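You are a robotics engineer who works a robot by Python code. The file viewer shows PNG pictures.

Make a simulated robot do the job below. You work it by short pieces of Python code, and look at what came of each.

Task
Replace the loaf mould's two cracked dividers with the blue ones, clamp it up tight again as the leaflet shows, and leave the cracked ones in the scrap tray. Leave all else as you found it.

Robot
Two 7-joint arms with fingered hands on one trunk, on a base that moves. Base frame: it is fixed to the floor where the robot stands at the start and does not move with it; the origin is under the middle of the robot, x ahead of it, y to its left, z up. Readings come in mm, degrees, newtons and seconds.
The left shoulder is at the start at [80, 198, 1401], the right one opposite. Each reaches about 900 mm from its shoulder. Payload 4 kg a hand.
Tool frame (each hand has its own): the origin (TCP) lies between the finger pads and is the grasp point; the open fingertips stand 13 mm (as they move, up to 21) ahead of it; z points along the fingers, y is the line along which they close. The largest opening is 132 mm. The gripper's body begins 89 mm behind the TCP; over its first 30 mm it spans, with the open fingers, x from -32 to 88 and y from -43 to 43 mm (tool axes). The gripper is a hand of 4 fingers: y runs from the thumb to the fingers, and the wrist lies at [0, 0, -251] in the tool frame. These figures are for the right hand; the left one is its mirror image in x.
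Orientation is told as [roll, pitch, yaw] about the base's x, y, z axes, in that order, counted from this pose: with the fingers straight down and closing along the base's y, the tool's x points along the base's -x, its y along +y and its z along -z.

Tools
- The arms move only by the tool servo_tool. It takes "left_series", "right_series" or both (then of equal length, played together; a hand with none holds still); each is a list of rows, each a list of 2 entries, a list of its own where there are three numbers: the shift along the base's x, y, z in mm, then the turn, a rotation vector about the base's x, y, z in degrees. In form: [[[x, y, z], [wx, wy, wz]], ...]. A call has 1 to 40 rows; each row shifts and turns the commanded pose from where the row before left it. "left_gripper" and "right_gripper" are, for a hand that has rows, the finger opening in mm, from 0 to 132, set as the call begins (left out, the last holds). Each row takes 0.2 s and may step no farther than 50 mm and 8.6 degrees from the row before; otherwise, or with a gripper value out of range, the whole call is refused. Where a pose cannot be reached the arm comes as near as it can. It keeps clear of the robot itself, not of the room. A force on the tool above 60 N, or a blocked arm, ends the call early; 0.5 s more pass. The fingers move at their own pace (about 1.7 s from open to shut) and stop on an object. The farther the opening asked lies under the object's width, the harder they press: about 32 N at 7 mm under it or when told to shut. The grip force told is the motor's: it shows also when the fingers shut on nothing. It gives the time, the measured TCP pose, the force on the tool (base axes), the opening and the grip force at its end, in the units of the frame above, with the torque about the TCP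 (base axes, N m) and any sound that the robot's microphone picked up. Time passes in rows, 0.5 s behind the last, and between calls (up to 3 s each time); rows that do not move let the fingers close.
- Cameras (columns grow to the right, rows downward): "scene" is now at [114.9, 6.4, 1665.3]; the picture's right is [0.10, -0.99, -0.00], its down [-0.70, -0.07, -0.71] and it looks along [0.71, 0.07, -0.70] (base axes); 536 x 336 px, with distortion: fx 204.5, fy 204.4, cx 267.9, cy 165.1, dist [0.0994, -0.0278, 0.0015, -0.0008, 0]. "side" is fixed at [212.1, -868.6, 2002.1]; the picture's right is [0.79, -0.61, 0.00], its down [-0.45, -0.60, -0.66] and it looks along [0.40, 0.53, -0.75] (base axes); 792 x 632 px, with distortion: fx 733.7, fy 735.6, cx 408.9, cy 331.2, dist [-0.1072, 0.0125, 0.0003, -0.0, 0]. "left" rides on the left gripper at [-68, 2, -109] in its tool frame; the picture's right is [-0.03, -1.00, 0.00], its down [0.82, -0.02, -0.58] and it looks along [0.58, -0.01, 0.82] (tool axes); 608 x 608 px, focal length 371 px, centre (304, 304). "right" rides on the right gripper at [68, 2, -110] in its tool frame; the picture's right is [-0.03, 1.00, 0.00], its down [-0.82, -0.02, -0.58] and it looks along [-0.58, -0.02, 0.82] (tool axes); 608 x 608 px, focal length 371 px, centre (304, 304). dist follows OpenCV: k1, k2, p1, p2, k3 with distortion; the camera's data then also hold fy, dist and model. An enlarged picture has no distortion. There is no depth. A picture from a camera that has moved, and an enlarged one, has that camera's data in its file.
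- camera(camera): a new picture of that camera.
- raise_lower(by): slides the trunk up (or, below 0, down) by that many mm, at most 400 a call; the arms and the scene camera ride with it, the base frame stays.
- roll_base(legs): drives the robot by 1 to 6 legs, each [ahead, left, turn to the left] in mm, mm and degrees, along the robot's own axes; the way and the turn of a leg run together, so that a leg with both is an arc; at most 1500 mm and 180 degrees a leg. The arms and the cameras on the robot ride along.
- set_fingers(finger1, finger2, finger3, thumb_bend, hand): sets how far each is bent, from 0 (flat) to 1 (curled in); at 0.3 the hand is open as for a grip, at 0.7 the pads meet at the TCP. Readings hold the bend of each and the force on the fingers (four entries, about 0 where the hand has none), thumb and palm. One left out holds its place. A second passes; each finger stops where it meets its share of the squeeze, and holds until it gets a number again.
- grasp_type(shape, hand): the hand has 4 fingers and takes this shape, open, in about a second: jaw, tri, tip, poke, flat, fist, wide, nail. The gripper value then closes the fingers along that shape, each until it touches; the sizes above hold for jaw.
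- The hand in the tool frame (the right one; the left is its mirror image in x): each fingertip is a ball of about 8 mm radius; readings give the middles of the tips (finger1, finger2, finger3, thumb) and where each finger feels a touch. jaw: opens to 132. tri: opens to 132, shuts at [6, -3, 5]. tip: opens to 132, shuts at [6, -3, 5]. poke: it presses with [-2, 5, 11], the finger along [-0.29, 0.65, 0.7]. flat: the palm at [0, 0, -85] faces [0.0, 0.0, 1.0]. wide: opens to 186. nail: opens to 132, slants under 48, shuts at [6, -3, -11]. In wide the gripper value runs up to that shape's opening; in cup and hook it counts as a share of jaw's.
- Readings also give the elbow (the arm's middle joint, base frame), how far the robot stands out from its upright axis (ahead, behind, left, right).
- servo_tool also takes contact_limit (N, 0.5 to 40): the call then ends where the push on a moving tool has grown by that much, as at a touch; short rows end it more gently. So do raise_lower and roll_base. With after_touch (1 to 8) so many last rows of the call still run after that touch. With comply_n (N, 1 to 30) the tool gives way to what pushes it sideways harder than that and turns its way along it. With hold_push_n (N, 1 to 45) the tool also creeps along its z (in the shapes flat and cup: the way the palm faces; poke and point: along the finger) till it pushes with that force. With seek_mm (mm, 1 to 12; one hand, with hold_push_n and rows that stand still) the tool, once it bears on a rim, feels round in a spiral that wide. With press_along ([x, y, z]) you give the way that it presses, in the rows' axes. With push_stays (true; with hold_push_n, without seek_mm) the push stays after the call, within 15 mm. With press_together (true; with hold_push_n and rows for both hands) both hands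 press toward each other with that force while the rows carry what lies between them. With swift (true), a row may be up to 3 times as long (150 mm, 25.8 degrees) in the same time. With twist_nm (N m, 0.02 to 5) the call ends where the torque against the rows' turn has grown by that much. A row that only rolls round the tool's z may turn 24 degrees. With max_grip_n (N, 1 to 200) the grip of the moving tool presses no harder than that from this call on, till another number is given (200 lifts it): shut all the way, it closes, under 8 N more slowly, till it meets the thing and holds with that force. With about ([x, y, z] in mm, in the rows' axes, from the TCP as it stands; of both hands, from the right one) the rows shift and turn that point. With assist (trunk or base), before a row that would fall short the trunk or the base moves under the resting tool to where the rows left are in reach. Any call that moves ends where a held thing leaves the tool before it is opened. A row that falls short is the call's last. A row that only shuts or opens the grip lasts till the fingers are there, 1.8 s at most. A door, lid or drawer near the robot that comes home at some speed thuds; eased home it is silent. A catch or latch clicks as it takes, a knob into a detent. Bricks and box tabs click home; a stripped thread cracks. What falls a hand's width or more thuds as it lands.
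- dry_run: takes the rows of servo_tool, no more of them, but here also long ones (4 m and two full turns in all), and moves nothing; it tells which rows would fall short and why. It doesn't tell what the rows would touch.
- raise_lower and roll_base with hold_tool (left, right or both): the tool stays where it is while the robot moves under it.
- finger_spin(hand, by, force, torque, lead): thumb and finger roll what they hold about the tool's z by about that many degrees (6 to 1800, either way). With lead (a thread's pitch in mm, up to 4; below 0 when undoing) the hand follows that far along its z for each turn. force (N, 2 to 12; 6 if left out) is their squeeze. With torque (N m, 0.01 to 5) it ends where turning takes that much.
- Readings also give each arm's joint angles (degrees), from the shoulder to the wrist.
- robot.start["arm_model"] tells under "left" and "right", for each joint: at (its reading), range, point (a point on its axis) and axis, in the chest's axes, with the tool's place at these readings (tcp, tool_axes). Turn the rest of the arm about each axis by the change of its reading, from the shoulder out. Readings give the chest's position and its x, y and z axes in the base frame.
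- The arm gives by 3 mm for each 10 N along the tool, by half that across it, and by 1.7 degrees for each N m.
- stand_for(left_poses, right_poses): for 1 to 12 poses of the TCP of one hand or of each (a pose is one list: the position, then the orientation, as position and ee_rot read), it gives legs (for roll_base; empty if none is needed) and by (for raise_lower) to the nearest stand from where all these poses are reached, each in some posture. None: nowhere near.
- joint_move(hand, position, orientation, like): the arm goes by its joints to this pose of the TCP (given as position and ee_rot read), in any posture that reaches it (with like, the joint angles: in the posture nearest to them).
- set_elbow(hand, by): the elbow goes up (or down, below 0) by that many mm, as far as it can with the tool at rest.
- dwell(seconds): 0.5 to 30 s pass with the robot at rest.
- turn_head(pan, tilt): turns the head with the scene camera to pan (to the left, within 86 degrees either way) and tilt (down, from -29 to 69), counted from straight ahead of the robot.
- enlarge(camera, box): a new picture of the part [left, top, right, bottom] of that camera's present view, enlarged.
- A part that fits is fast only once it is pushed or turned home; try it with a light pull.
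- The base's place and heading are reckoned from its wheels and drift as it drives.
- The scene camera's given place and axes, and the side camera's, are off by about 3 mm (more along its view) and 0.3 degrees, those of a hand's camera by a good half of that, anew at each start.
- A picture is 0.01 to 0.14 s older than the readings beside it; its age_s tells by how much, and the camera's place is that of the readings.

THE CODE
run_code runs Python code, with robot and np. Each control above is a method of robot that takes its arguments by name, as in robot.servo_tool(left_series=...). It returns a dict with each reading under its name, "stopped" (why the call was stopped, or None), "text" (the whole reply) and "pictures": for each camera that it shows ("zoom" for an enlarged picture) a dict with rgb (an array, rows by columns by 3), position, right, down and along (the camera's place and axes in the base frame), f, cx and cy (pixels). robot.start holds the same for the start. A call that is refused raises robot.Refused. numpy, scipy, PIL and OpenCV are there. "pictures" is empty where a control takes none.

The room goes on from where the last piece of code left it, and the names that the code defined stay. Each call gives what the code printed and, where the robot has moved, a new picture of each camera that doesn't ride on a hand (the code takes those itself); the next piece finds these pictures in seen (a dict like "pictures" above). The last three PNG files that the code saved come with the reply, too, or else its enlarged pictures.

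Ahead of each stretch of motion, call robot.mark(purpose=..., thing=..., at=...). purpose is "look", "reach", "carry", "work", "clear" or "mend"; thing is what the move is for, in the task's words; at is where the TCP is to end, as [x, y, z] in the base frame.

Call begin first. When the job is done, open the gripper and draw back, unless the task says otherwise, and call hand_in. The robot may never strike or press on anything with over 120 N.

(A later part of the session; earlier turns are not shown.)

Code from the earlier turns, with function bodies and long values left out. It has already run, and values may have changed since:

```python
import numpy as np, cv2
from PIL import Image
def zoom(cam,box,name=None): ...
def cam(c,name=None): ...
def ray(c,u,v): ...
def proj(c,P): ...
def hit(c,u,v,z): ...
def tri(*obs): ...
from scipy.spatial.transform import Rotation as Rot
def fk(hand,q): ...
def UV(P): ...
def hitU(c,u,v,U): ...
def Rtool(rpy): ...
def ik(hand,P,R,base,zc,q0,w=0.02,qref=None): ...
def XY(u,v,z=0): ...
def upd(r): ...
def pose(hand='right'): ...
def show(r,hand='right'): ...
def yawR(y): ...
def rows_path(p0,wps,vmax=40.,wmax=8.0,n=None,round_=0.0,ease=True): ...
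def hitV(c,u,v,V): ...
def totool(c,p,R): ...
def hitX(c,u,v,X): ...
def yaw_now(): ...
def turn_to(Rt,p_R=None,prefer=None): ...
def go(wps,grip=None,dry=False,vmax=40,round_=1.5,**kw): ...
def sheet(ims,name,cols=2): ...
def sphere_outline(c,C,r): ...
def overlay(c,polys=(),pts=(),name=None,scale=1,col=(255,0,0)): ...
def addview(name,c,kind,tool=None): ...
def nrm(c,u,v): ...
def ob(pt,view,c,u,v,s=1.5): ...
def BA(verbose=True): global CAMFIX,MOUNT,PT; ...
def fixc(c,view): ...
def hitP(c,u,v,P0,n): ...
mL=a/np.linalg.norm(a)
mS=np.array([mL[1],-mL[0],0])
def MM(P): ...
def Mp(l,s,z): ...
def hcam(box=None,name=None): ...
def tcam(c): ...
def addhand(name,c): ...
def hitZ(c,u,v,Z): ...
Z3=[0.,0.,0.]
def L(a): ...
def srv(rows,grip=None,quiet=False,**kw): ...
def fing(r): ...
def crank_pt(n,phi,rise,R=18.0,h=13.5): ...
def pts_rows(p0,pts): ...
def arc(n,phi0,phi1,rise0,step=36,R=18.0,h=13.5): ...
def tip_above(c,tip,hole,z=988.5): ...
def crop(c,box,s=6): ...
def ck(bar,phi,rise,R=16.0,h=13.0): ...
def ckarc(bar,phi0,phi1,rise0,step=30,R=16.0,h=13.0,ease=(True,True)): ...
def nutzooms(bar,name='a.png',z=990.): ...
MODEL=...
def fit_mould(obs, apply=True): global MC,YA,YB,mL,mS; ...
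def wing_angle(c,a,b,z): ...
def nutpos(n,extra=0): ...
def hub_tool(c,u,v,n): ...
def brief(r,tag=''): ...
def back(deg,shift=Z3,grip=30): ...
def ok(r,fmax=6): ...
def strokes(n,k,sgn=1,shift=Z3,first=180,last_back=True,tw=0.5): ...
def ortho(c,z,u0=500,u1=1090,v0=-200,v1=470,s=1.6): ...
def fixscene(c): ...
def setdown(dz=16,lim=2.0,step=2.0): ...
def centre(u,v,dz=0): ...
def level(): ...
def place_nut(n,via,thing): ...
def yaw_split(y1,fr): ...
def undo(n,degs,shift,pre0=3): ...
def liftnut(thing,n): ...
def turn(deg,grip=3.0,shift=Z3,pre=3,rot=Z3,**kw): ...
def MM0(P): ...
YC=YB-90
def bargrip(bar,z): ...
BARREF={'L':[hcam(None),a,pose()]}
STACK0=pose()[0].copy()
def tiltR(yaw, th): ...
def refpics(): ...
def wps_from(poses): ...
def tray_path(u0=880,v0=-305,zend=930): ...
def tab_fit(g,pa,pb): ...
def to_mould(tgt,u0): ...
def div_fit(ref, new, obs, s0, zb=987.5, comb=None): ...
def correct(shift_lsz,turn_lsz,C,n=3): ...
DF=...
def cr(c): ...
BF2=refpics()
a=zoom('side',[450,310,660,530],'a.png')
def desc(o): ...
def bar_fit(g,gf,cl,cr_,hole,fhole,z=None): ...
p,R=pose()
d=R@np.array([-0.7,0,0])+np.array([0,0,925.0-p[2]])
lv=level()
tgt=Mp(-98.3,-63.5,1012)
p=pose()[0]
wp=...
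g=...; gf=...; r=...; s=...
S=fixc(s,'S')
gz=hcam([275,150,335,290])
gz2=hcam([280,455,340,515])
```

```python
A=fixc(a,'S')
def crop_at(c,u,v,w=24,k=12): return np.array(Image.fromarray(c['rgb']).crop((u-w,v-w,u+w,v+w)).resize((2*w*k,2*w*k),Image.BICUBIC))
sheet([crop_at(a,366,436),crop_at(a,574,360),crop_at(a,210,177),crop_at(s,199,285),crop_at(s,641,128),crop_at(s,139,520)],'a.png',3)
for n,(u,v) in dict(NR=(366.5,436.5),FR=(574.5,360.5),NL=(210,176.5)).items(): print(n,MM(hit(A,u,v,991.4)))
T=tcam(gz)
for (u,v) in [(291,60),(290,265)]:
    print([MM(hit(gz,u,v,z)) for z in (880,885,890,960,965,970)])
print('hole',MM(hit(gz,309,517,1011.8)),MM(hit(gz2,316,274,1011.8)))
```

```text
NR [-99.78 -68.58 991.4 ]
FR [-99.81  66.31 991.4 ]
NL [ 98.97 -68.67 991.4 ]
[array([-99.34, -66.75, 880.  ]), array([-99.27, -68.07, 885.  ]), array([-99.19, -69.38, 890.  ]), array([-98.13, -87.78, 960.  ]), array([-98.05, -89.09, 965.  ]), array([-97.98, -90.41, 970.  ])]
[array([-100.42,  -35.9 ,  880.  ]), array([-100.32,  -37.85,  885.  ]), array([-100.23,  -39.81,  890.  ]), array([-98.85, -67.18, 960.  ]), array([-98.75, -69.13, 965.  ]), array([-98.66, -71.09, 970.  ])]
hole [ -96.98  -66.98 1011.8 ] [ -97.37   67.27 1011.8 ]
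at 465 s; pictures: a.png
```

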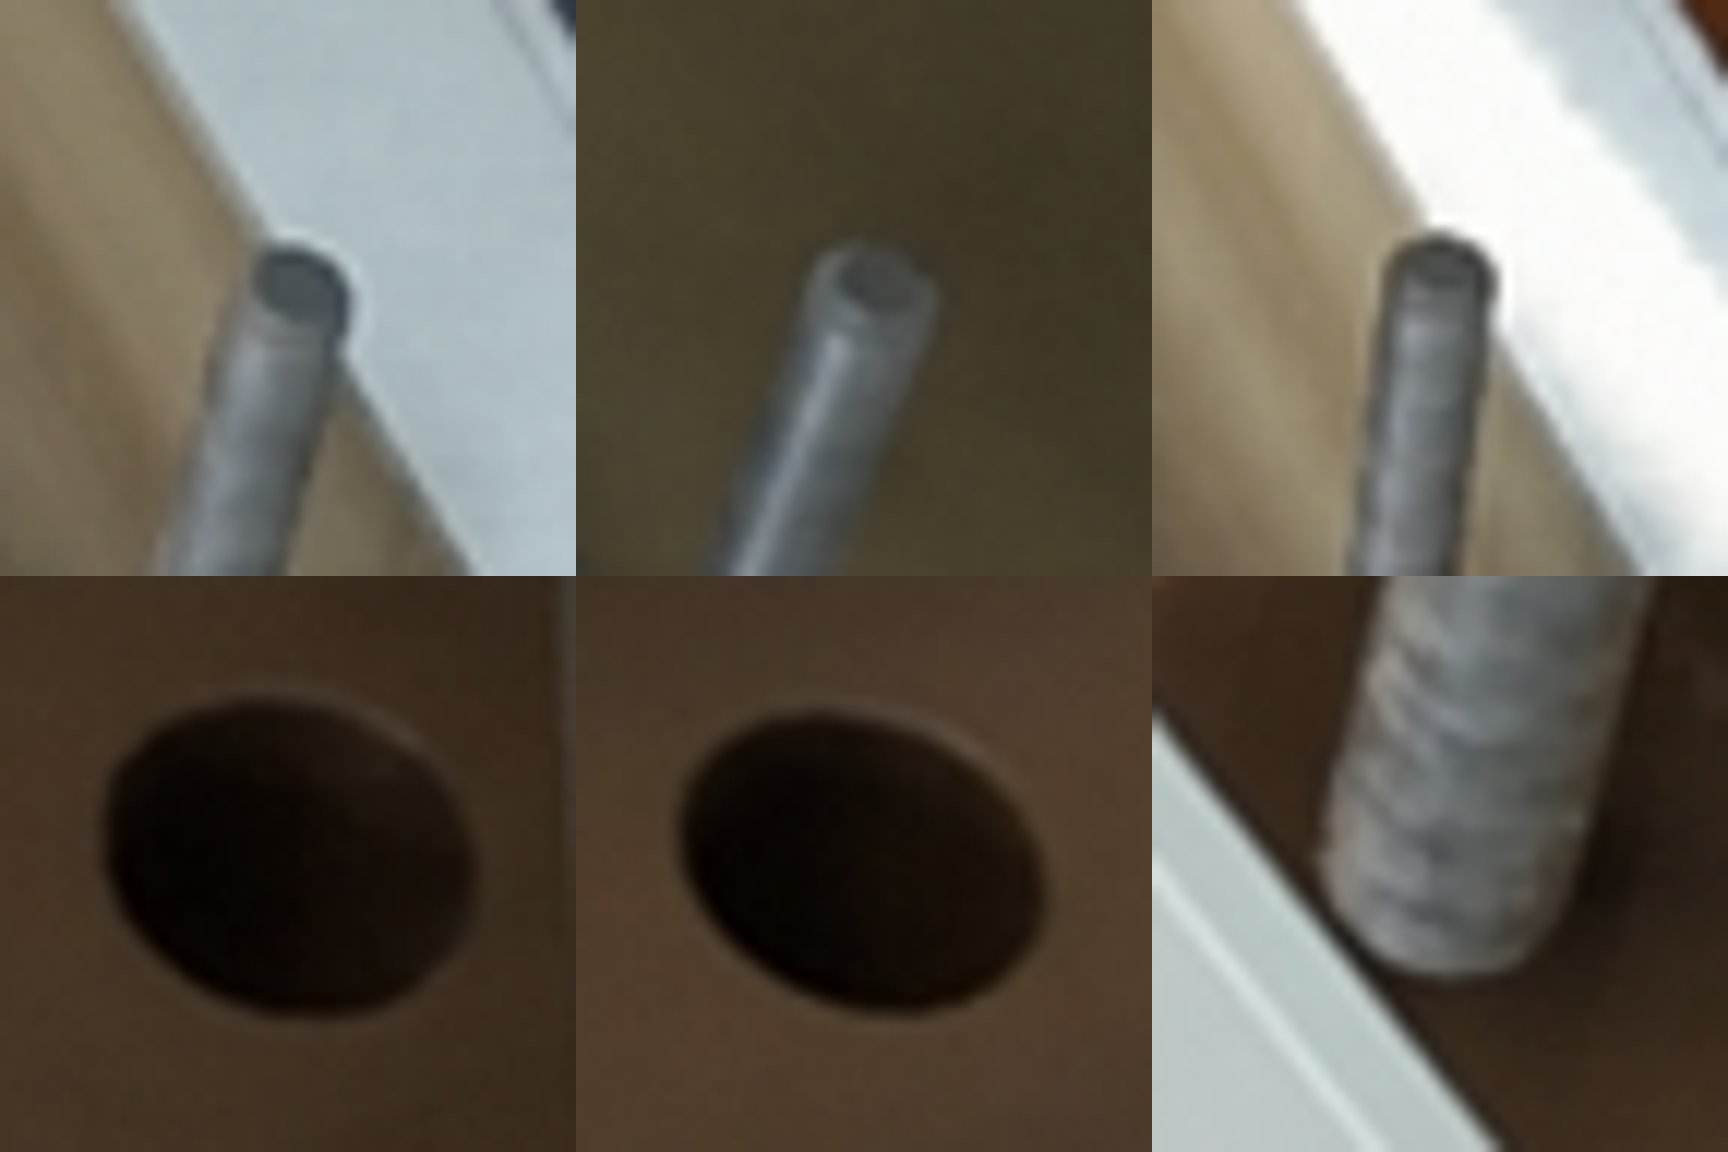

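```python
d=-1.7*mL-0.6*mS
rows=[(d*.6+[0,0,-1.5],(0,0,.15)),(d*.4+[0,0,-2],Z3)]+[((0,0,-2),Z3)]*4+[((0,0,-4),Z3)]*4+[((0,0,-2),Z3)]*3
r=srv(rows,contact_limit=3,quiet=True); brief(r)
g=hcam([185,130,425,370]); gf=hcam(None); sheet([g['rgb'],BARREF['R'][1]['rgb'],gf['rgb'],BARREF['R'][0]['rgb']],'a.png',2)
s=zoom('side',[515,410,645,510],'b.png')
```

```text
t 468.4 stop stopped in row 13 (right hand): the force on the tool changed by as much as was asked; the commanded pose now lies on the row's line, as far along as the tool got [-100.48  -64.05  981.  ] yaw -16.1 F [-0.7, -0.5, 0.5] Mz -0.01 w 22.8 ff [13.8, 13.6, 13.9, 13.5] y [18.7, 19.3, -17.3, -16.5] []
at 468 s; pictures: scene, side, a.png, b.png
```

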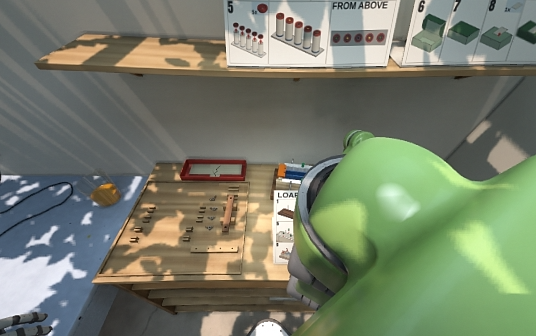

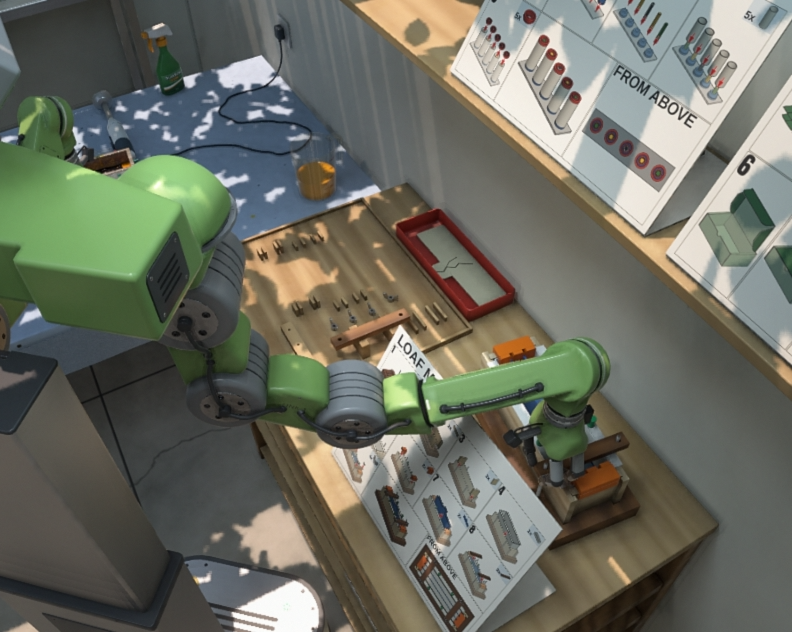

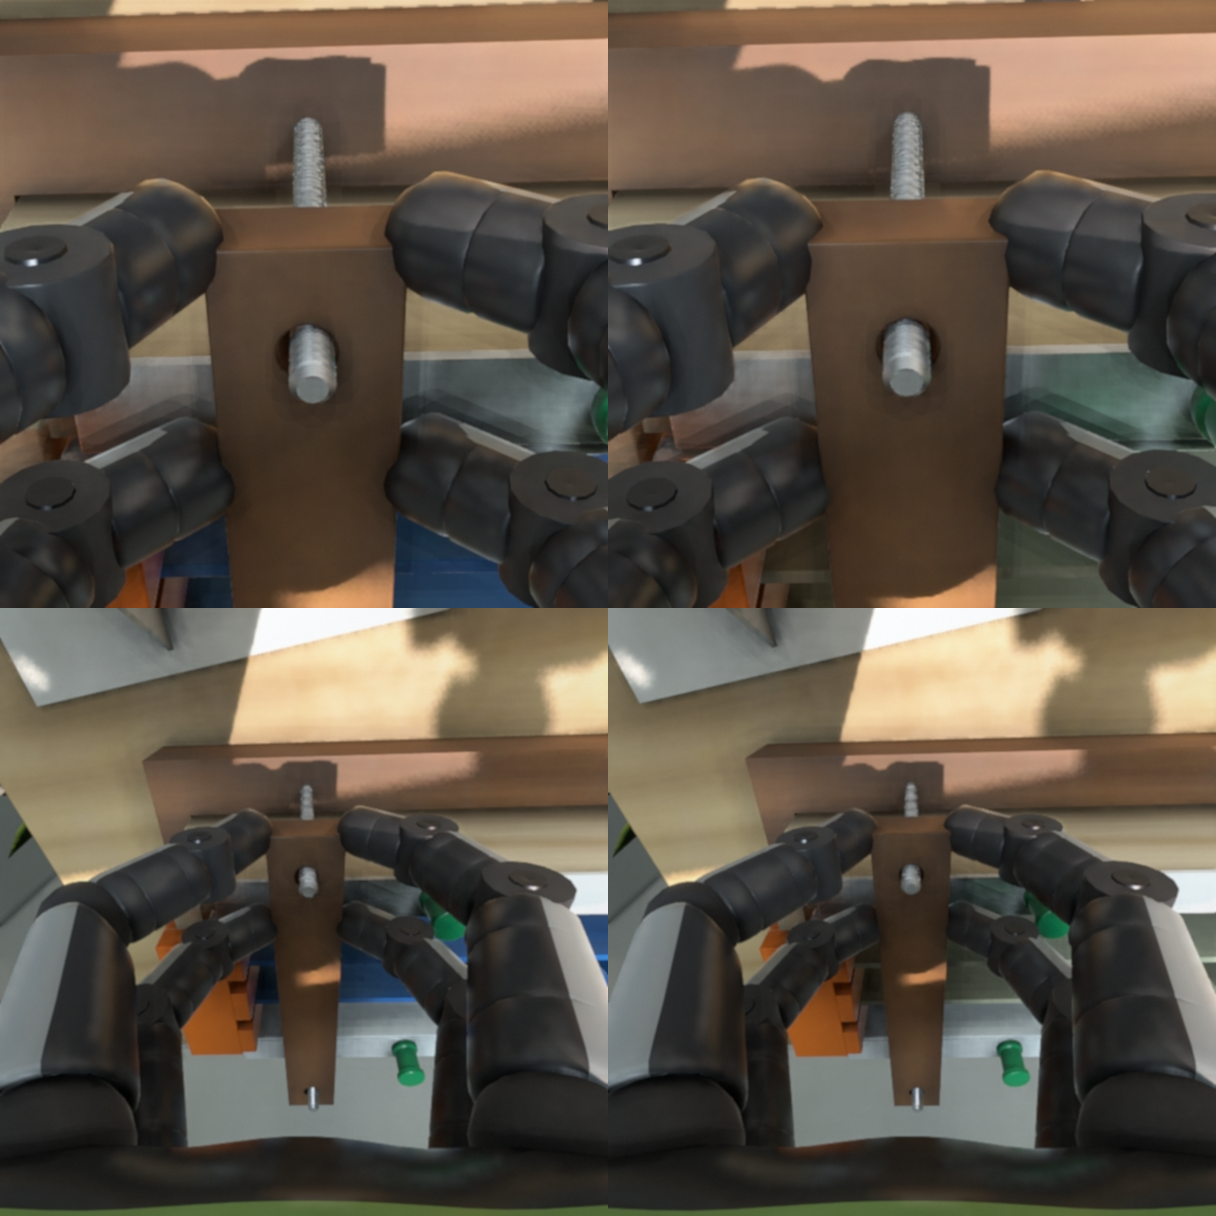

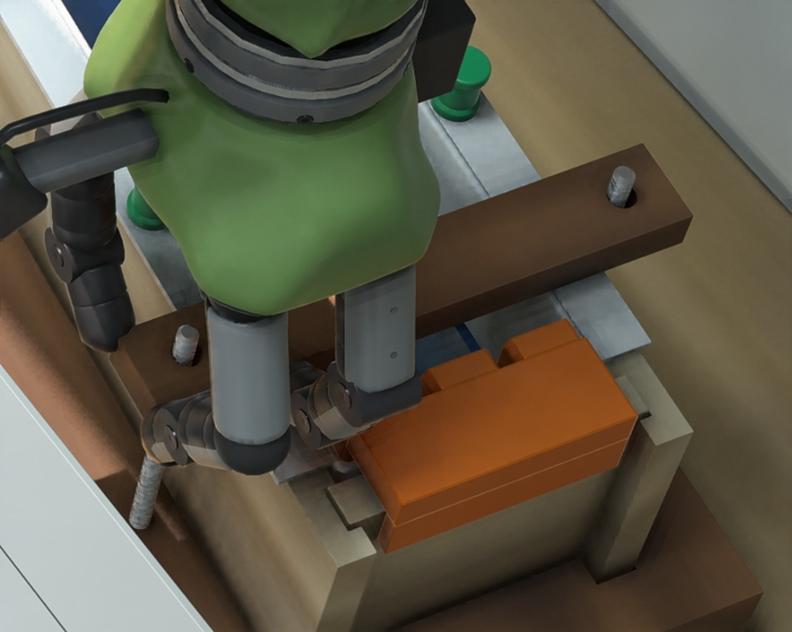

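```python
p=pose()[0]; robot.mark(purpose='clear',thing='right clamp bar',at=L(p+[0,0,30]))
r=srv([(Z3,Z3),((0,0,1),Z3),((0,0,4),Z3),((0,0,10),Z3),((0,0,15),Z3)],grip=33,quiet=True); brief(r)
s=zoom('side',[515,410,645,510],'b.png')
S0=np.array(STACK0,float); p=pose()[0]
wp=wps_from([(p+[0,0,18]+25*mL+10*mS,yawR(YC)),(XY(842,-300,1033),yawR(-14)),(XY(845,-95,1025),yawR(-11)),(XY(725,35,995),yawR(-8)),(S0+[0,0,45],yawR(-7.8)),(S0+[0,0,22],yawR(-7.8))])
if ok(r) and go(wp,dry=True,vmax=40,round_=.8):
    robot.mark(purpose='reach',thing='left clamp bar',at=L(S0))
    r=go(wp,grip=36,vmax=40,round_=.8); print(UV(pose()[0]))
    g=hcam([185,130,425,370]); gf=hcam(None); sheet([g['rgb'],gf['rgb']],'a.png',2)
```

```text
t 470.7 stop None [-100.32  -64.93 1012.  ] yaw -16.1 F [0.3, -0.7, 0.0] Mz 0.0 w 33.4 ff [0.1, 0.0, 0.0, 0.1] y [24.3, 24.7, -24.0, -23.7] []
every row is in reach
t 475.2 stop: None | p [684.1, -40.7, 931.4] rot [0.3, 0.4, -7.7] F [0.4, -0.4, -0.7] M [-0.01, 0.04, 0.02] w 36.8 g 0.0
   q [6.0, -5.7, 28.8, 86.3, 125.7, 141.0, 77.6] elbow [439.1, -212.7, 1117.7] chest [181.3, -158.2, 1422.2]
[683.47  50.13 931.4 ]
at 475 s; pictures: scene, side, b.png, a.png
```

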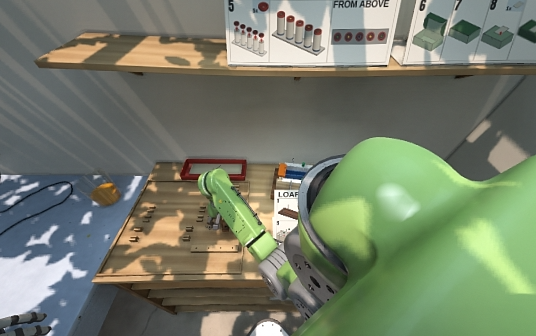

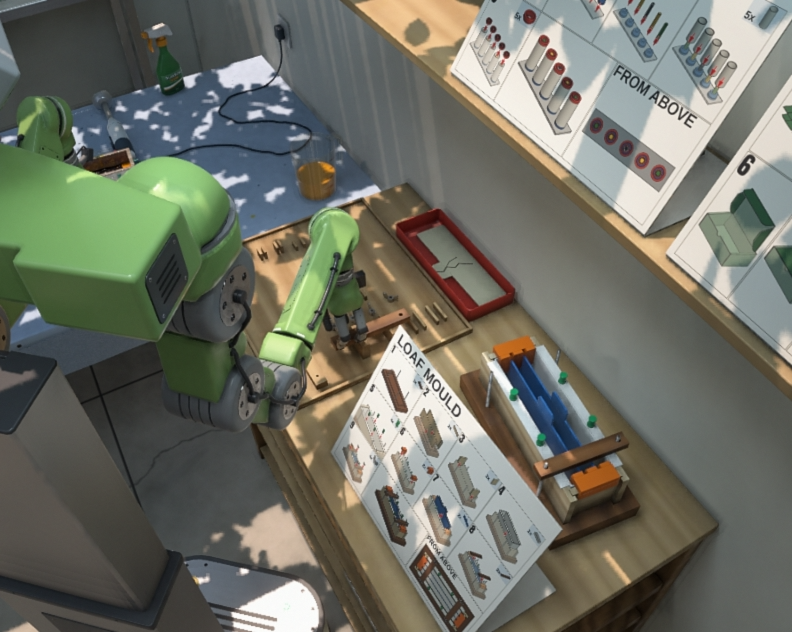

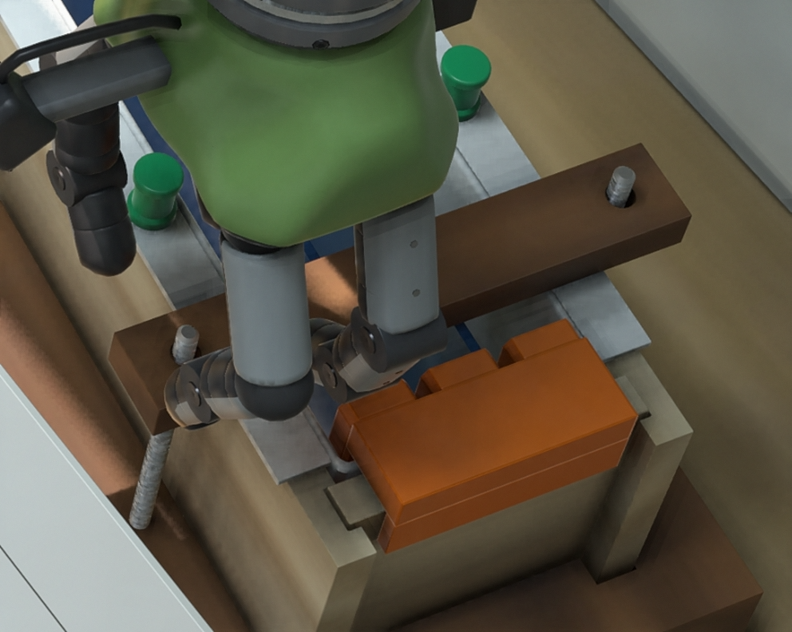

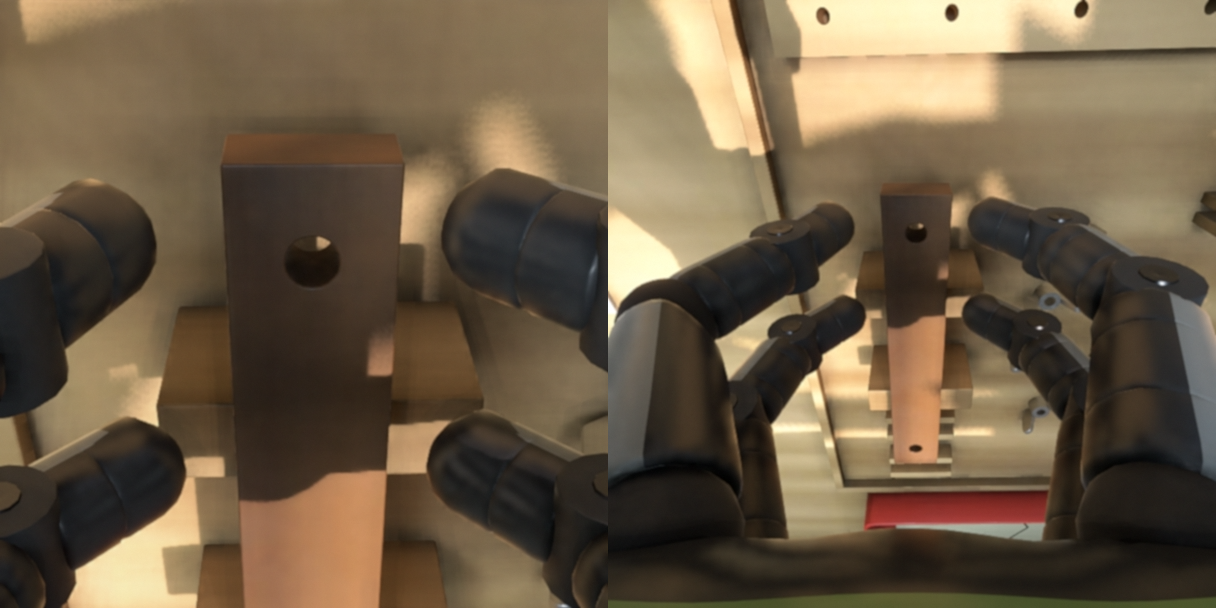

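```python
e,h,fh=bar_fit(g,gf,(222,166),(404,163),(312,261),(307.5,448.5))
e,h,fh=bar_fit(g,gf,(222,166),(404,163),(312,261),(307.5,448.5),z=21.0)
print(level(), pose()[1]@np.array([0,0,20.]))
```

```text
z by length 20.53 width 25.15 end [22.14  1.97 20.53] hole [ 7.75  1.58 20.53] far [-128.22   -1.4    20.53] yaw 1.25
z by length 20.53 width 25.24 end [21.98  1.97 21.  ] hole [ 7.54  1.58 21.  ] far [-128.93   -1.41   21.  ] yaw 1.25
[-0.35 -0.36 -0.  ] [ -0.12   0.12 -20.  ]
at 475 s; pictures: none, as the robot has not moved
```

```python
p,R=pose()
d=R@np.array([2.6,1.2,0])+np.array([0,0,911.0-p[2]]); lv=level()+np.array([0,0,-.7])
r=srv([(d*.4,lv*.5),(d*.4,lv*.5),(d*.2,Z3)],quiet=True); brief(r)
r=srv([(Z3,Z3)]*2,grip=0,max_grip_n=16,quiet=True); brief(r); print(UV(pose()[0]))
g=hcam([185,130,425,370]); gf=hcam(None); sheet([g['rgb'],BARREF['L'][1]['rgb'],gf['rgb'],BARREF['L'][3]['rgb']],'a.png',2)
```

```text
t 476.3 stop None [ 340.69 -270.06  912.6 ] yaw -8.3 F [-0.1, 0.4, 0.1] Mz 0.01 w 36.8 ff [0.0, 0.1, 0.1, 0.1] y [26.2, 26.2, -25.8, -26.1] []
 t 477.7 stop None [ 340.28 -270.05  912.9 ] yaw -8.3 F [-0.2, -0.2, 0.4] Mz -0.01 w 23.7 ff [14.6, 13.2, 14.0, 13.7] y [17.7, 19.0, -16.8, -18.4] []
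[681.42  51.17 912.9 ]
at 478 s; pictures: scene, side, a.png
```

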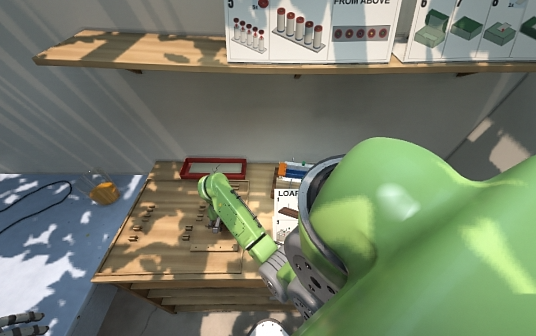

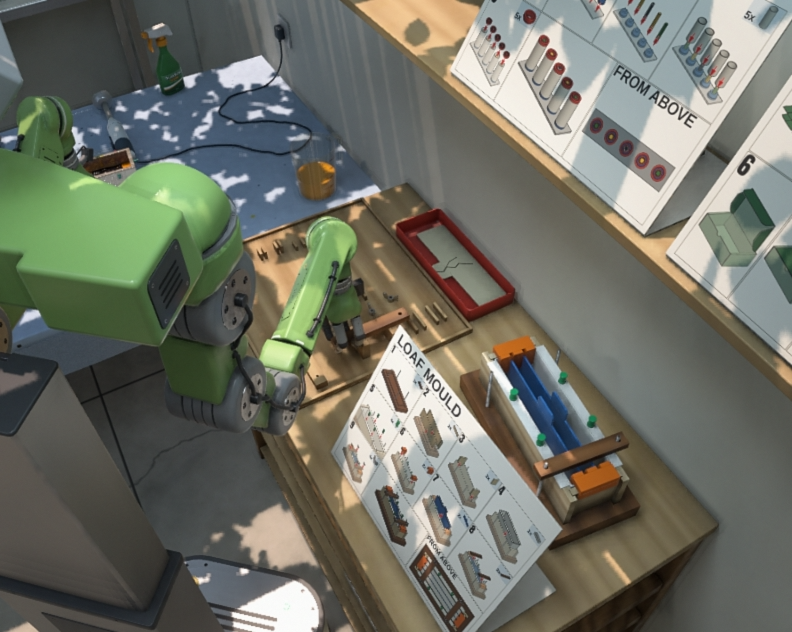

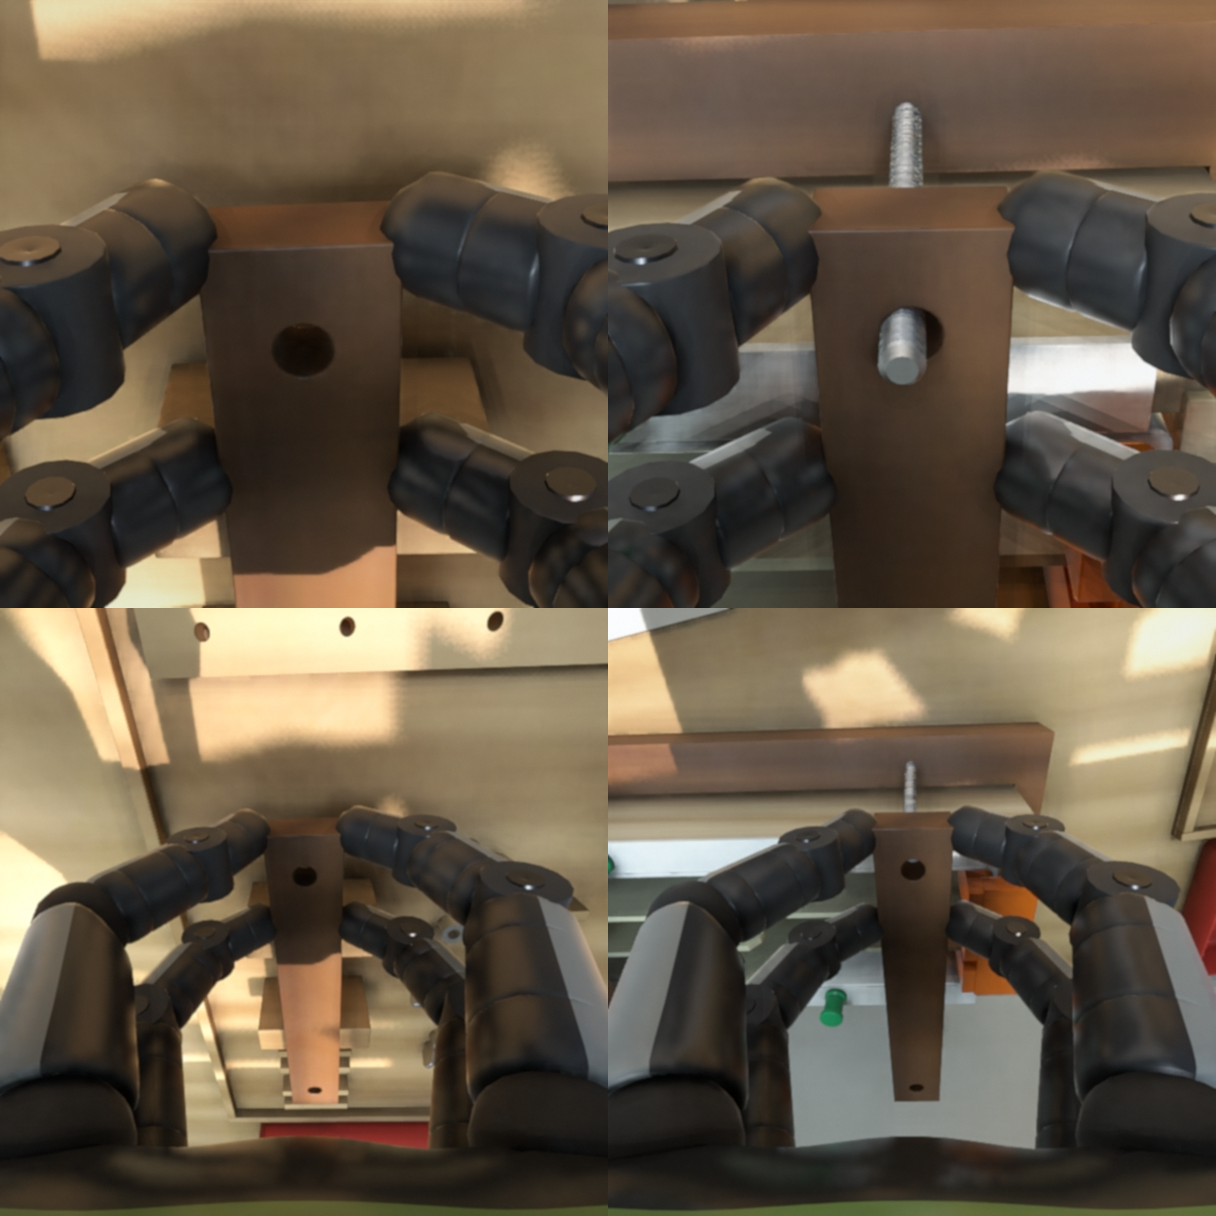

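```python
e,h,fh=bar_fit(g,gf,(203,251),(403,244),(303,350),(315,482),z=2.0)
ang=np.degrees(np.arctan2(h[1]-fh[1],h[0]-fh[0]))
Yb=YC+(ang-0.3)*-1*1.0   # tool z points down
Rt=yawR(Yb); tgt=Mp(100.3,-67.9,1012)-Rt@np.array([h[0],h[1],0]); print(Yb,MM(tgt),MM(tgt+Rt@fh))
robot.mark(purpose='carry',thing='left clamp bar',at=L(tgt-[0,0,30]))
p=pose()[0]
wp=wps_from([(p+[0,0,40],yawR(-8.3)),(XY(725,35,995),yawR(-9)),(XY(845,-95,1028),yawR(-12)),(tgt+[0,0,16]+14*mL,yawR(Yb)),(tgt,yawR(Yb))])
if go(wp,dry=True,vmax=34,round_=.8):
    r=go(wp,vmax=34,round_=.8); brief(r)
    g=hcam([185,130,425,370]); gf=hcam(None); gz=hcam([275,150,335,290]); gz2=hcam([280,455,340,515])
    sheet([g['rgb'],gf['rgb'],gz['rgb'],gz2['rgb']],'a.png',2)
    s=zoom('side',[465,315,595,415],'b.png')
```

```text
z by length 3.05 width 24.95 end [18.05  0.5   2.  ] hole [3.39 0.17 2.  ] far [-131.3     2.57    2.  ] yaw -1.02
-14.709196817637038 [ 100.2   -64.51 1012.  ] [ 105.79   66.7  1010.  ]
every row is in reach
t 481.7 stop: None | p [812.9, -326.1, 1009.8] rot [0.0, -0.2, -14.9] F [-0.4, 0.2, 0.4] M [0.02, 0.04, 0.02] w 23.7 g 15.3
   q [49.1, 2.3, 43.9, 68.2, 116.9, 151.5, 33.1] elbow [521.4, -283.2, 1168.9] chest [183.2, -160.4, 1426.1]
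 t 481.7 stop None [ 100.81  -65.27 1009.8 ] yaw -14.9 F [-0.4, 0.2, 0.4] Mz 0.02 w 23.7 ff [14.5, 13.5, 14.2, 13.8] y [17.7, 19.0, -16.8, -18.4] []
at 482 s; pictures: scene, side, a.png, b.png
```

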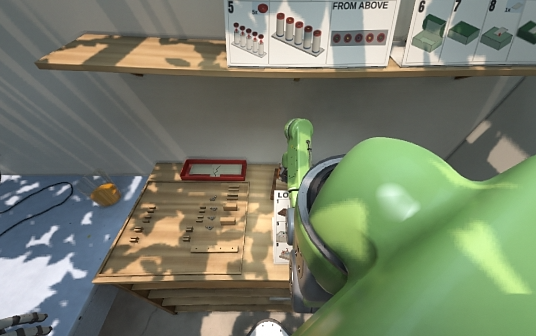

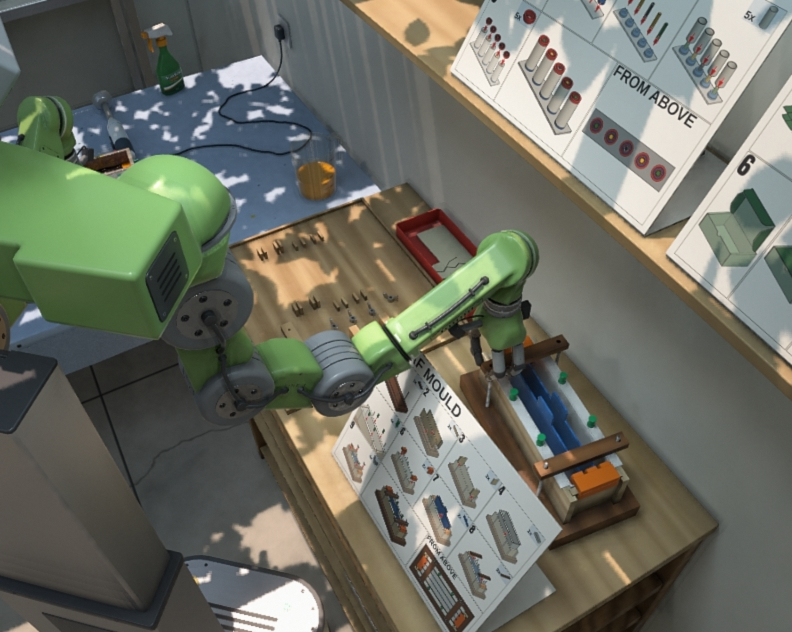

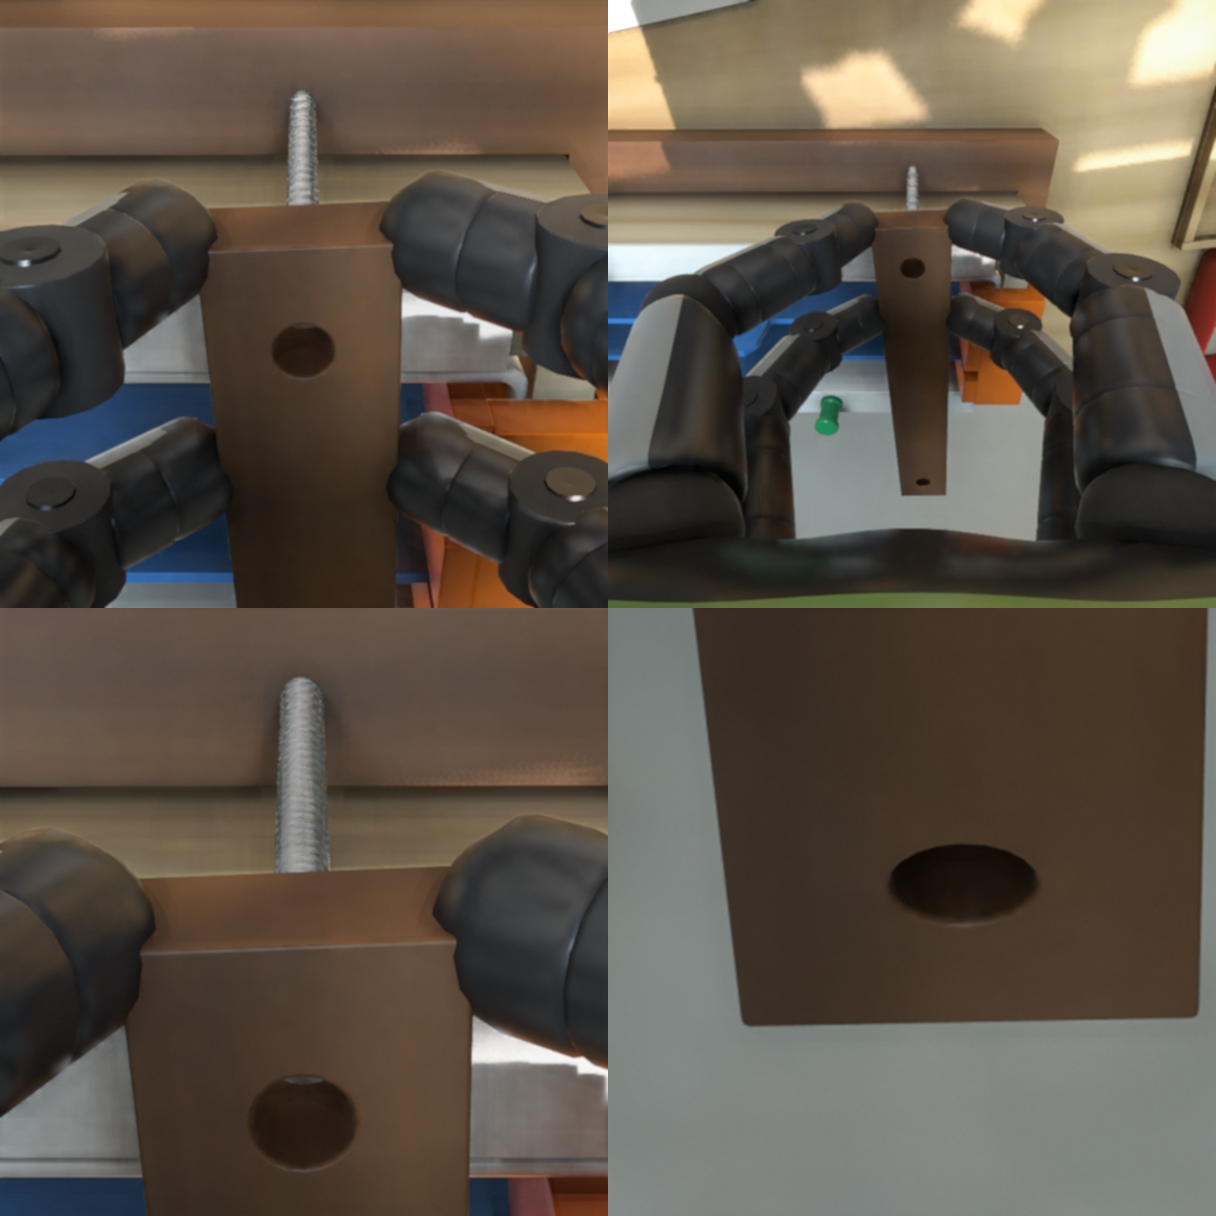

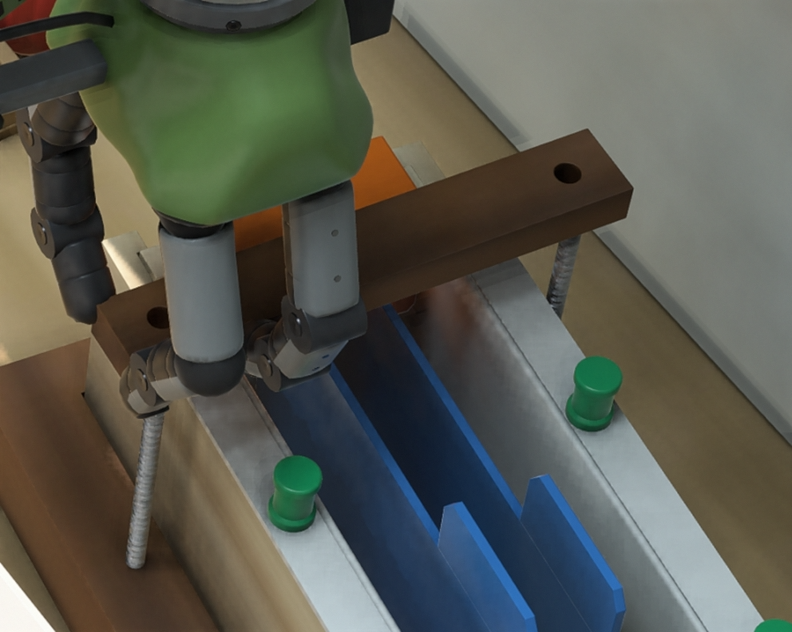

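```python
S=fixc(s,'S')
for z in (1007,1008,1009): print(z,MM(hit(S,160,317,z)),MM(hit(S,567.5,173,z)),'hand',MM(hit(gz,303,514,z)),MM(hit(gz2,356,277,z)))
for (u,v) in [(301,80),(302,262)]:
    print([MM(hit(gz,u,v,z)) for z in (880,885,890,960,965,970)])
print('NL base side',MM(hit(S,135.5,563,884)),'FL shaft',[MM(hit(S,569,240,z)) for z in (975,980,985)],[MM(hit(S,557,300,z)) for z in (945,950,955)])
# earlier side picture with the FL stud's tip in view
s0=seen['side']
```

```text
1007 [ 102.32  -68.94 1007.  ] [ 106.65   66.45 1007.  ] hand [ 100.97  -68.13 1007.  ] [ 106.09   68.58 1007.  ]
1008 [ 101.62  -69.37 1008.  ] [ 105.95   65.89 1008.  ] hand [ 100.97  -68.71 1008.  ] [ 106.04   66.76 1008.  ]
1009 [ 100.93  -69.8  1009.  ] [ 105.25   65.32 1009.  ] hand [ 100.98  -69.28 1009.  ] [ 106.     64.94 1009.  ]
[array([100.53, -66.22, 880.  ]), array([100.55, -67.6 , 885.  ]), array([100.56, -68.98, 890.  ]), array([100.82, -88.35, 960.  ]), array([100.84, -89.74, 965.  ]), array([100.86, -91.12, 970.  ])]
[array([100.53, -39.04, 880.  ]), array([100.55, -41.  , 885.  ]), array([100.57, -42.95, 890.  ]), array([100.82, -70.35, 960.  ]), array([100.84, -72.31, 965.  ]), array([100.86, -74.26, 970.  ])]
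NL base side [103.05 -66.11 884.  ] FL shaft [array([105.54,  71.74, 975.  ]), array([102.15,  68.99, 980.  ]), array([ 98.77,  66.24, 985.  ])] [array([106.22,  73.04, 945.  ]), array([102.93,  70.36, 950.  ]), array([ 99.64,  67.68, 955.  ])]
at 482 s; pictures: none, as the robot has not moved
```

```python
p,R=pose(); H=p+R@np.array([3.4,.17,2])
w=np.array([0,0,-1.85]); Rr=Rot.from_rotvec(np.radians(w)).as_matrix(); d=H+Rr@(p-H)-p+1.4*mS-0.1*mL
r=srv([(d/2,w/2)]*2,quiet=True); brief(r)
g=hcam([185,130,425,370]); gf=hcam(None); gz=hcam([275,150,335,290]); gz2=hcam([280,455,340,515])
sheet([gz['rgb'],gz2['rgb'],gf['rgb'],BARREF['L'][3]['rgb']],'a.png',2)
s=zoom('side',[465,315,595,415],'b.png')
```

```text
t 482.5 stop None [ 100.86  -64.35 1009.6 ] yaw -16.8 F [-0.2, 0.6, 0.2] Mz 0.01 w 23.7 ff [14.6, 13.5, 14.1, 13.8] y [17.7, 19.0, -16.8, -18.4] []
at 482 s; pictures: scene, side, a.png, b.png
```

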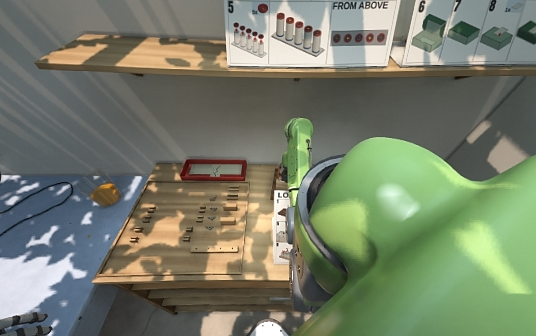

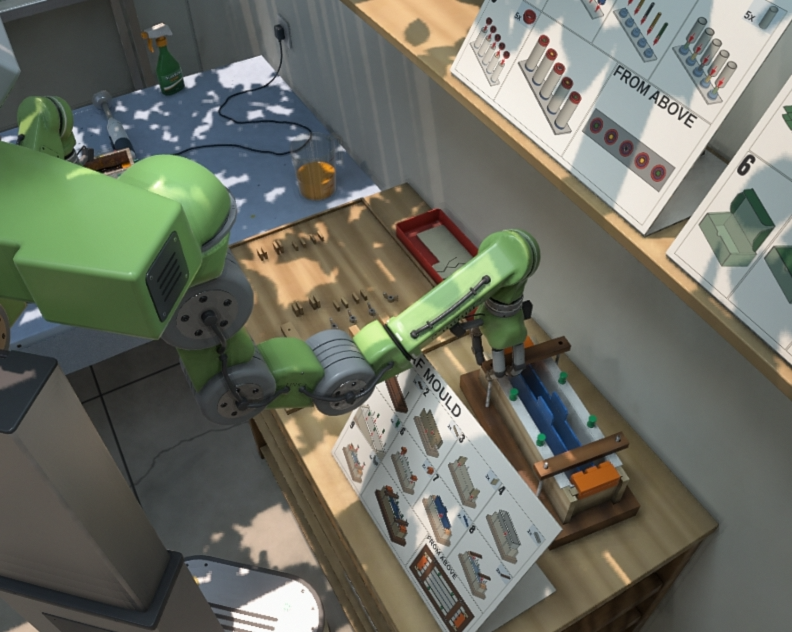

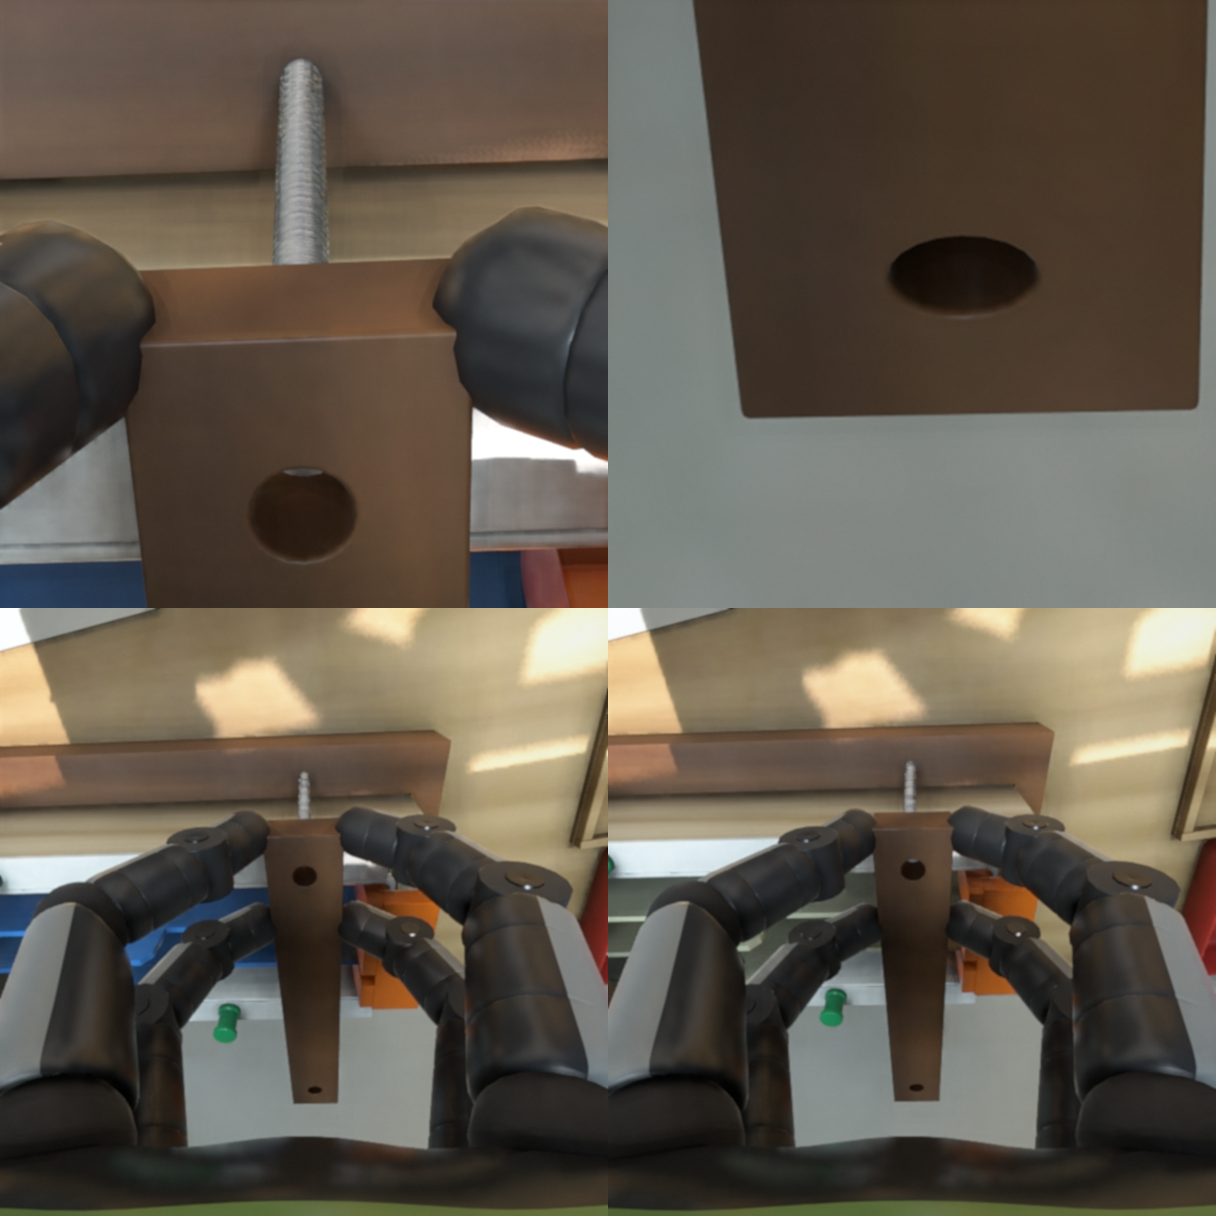

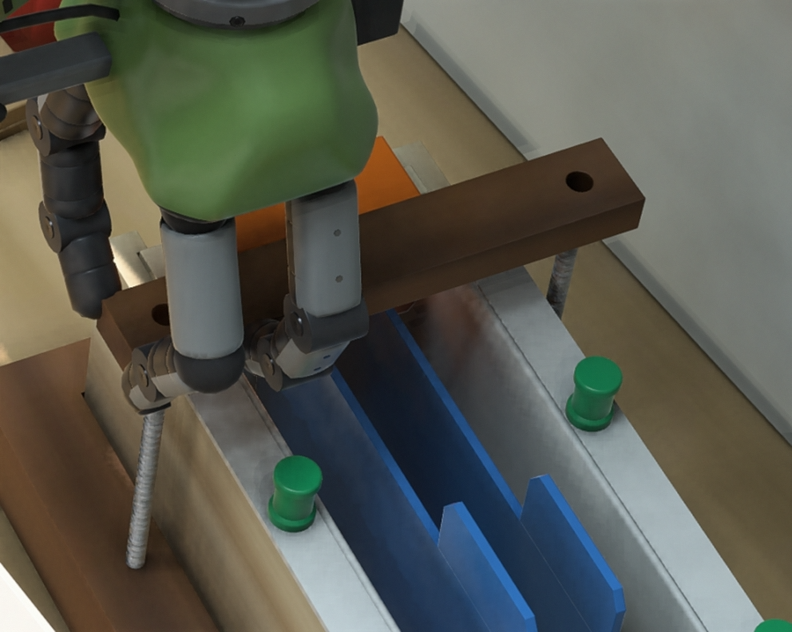

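```python
rows=[((0,0,-2),Z3)]*4+[((0,0,-4),Z3)]*4+[((0,0,-2),Z3)]*4
r=srv(rows,contact_limit=3,quiet=True); brief(r)
g=hcam([185,130,425,370]); gf=hcam(None); sheet([g['rgb'],BARREF['L'][1]['rgb'],gf['rgb'],BARREF['L'][0]['rgb']],'a.png',2)
s=zoom('side',[465,315,595,415],'b.png')
```

```text
t 485.7 stop stopped in row 12 (right hand): the force on the tool changed by as much as was asked; the commanded pose now lies on the row's line, as far along as the tool got [101.97 -65.19 980.4 ] yaw -16.7 F [-0.2, 0.2, 0.5] Mz 0.04 w 23.6 ff [14.2, 14.3, 14.7, 13.9] y [17.7, 17.9, -16.8, -18.4] []
at 486 s; pictures: scene, side, a.png, b.png
```

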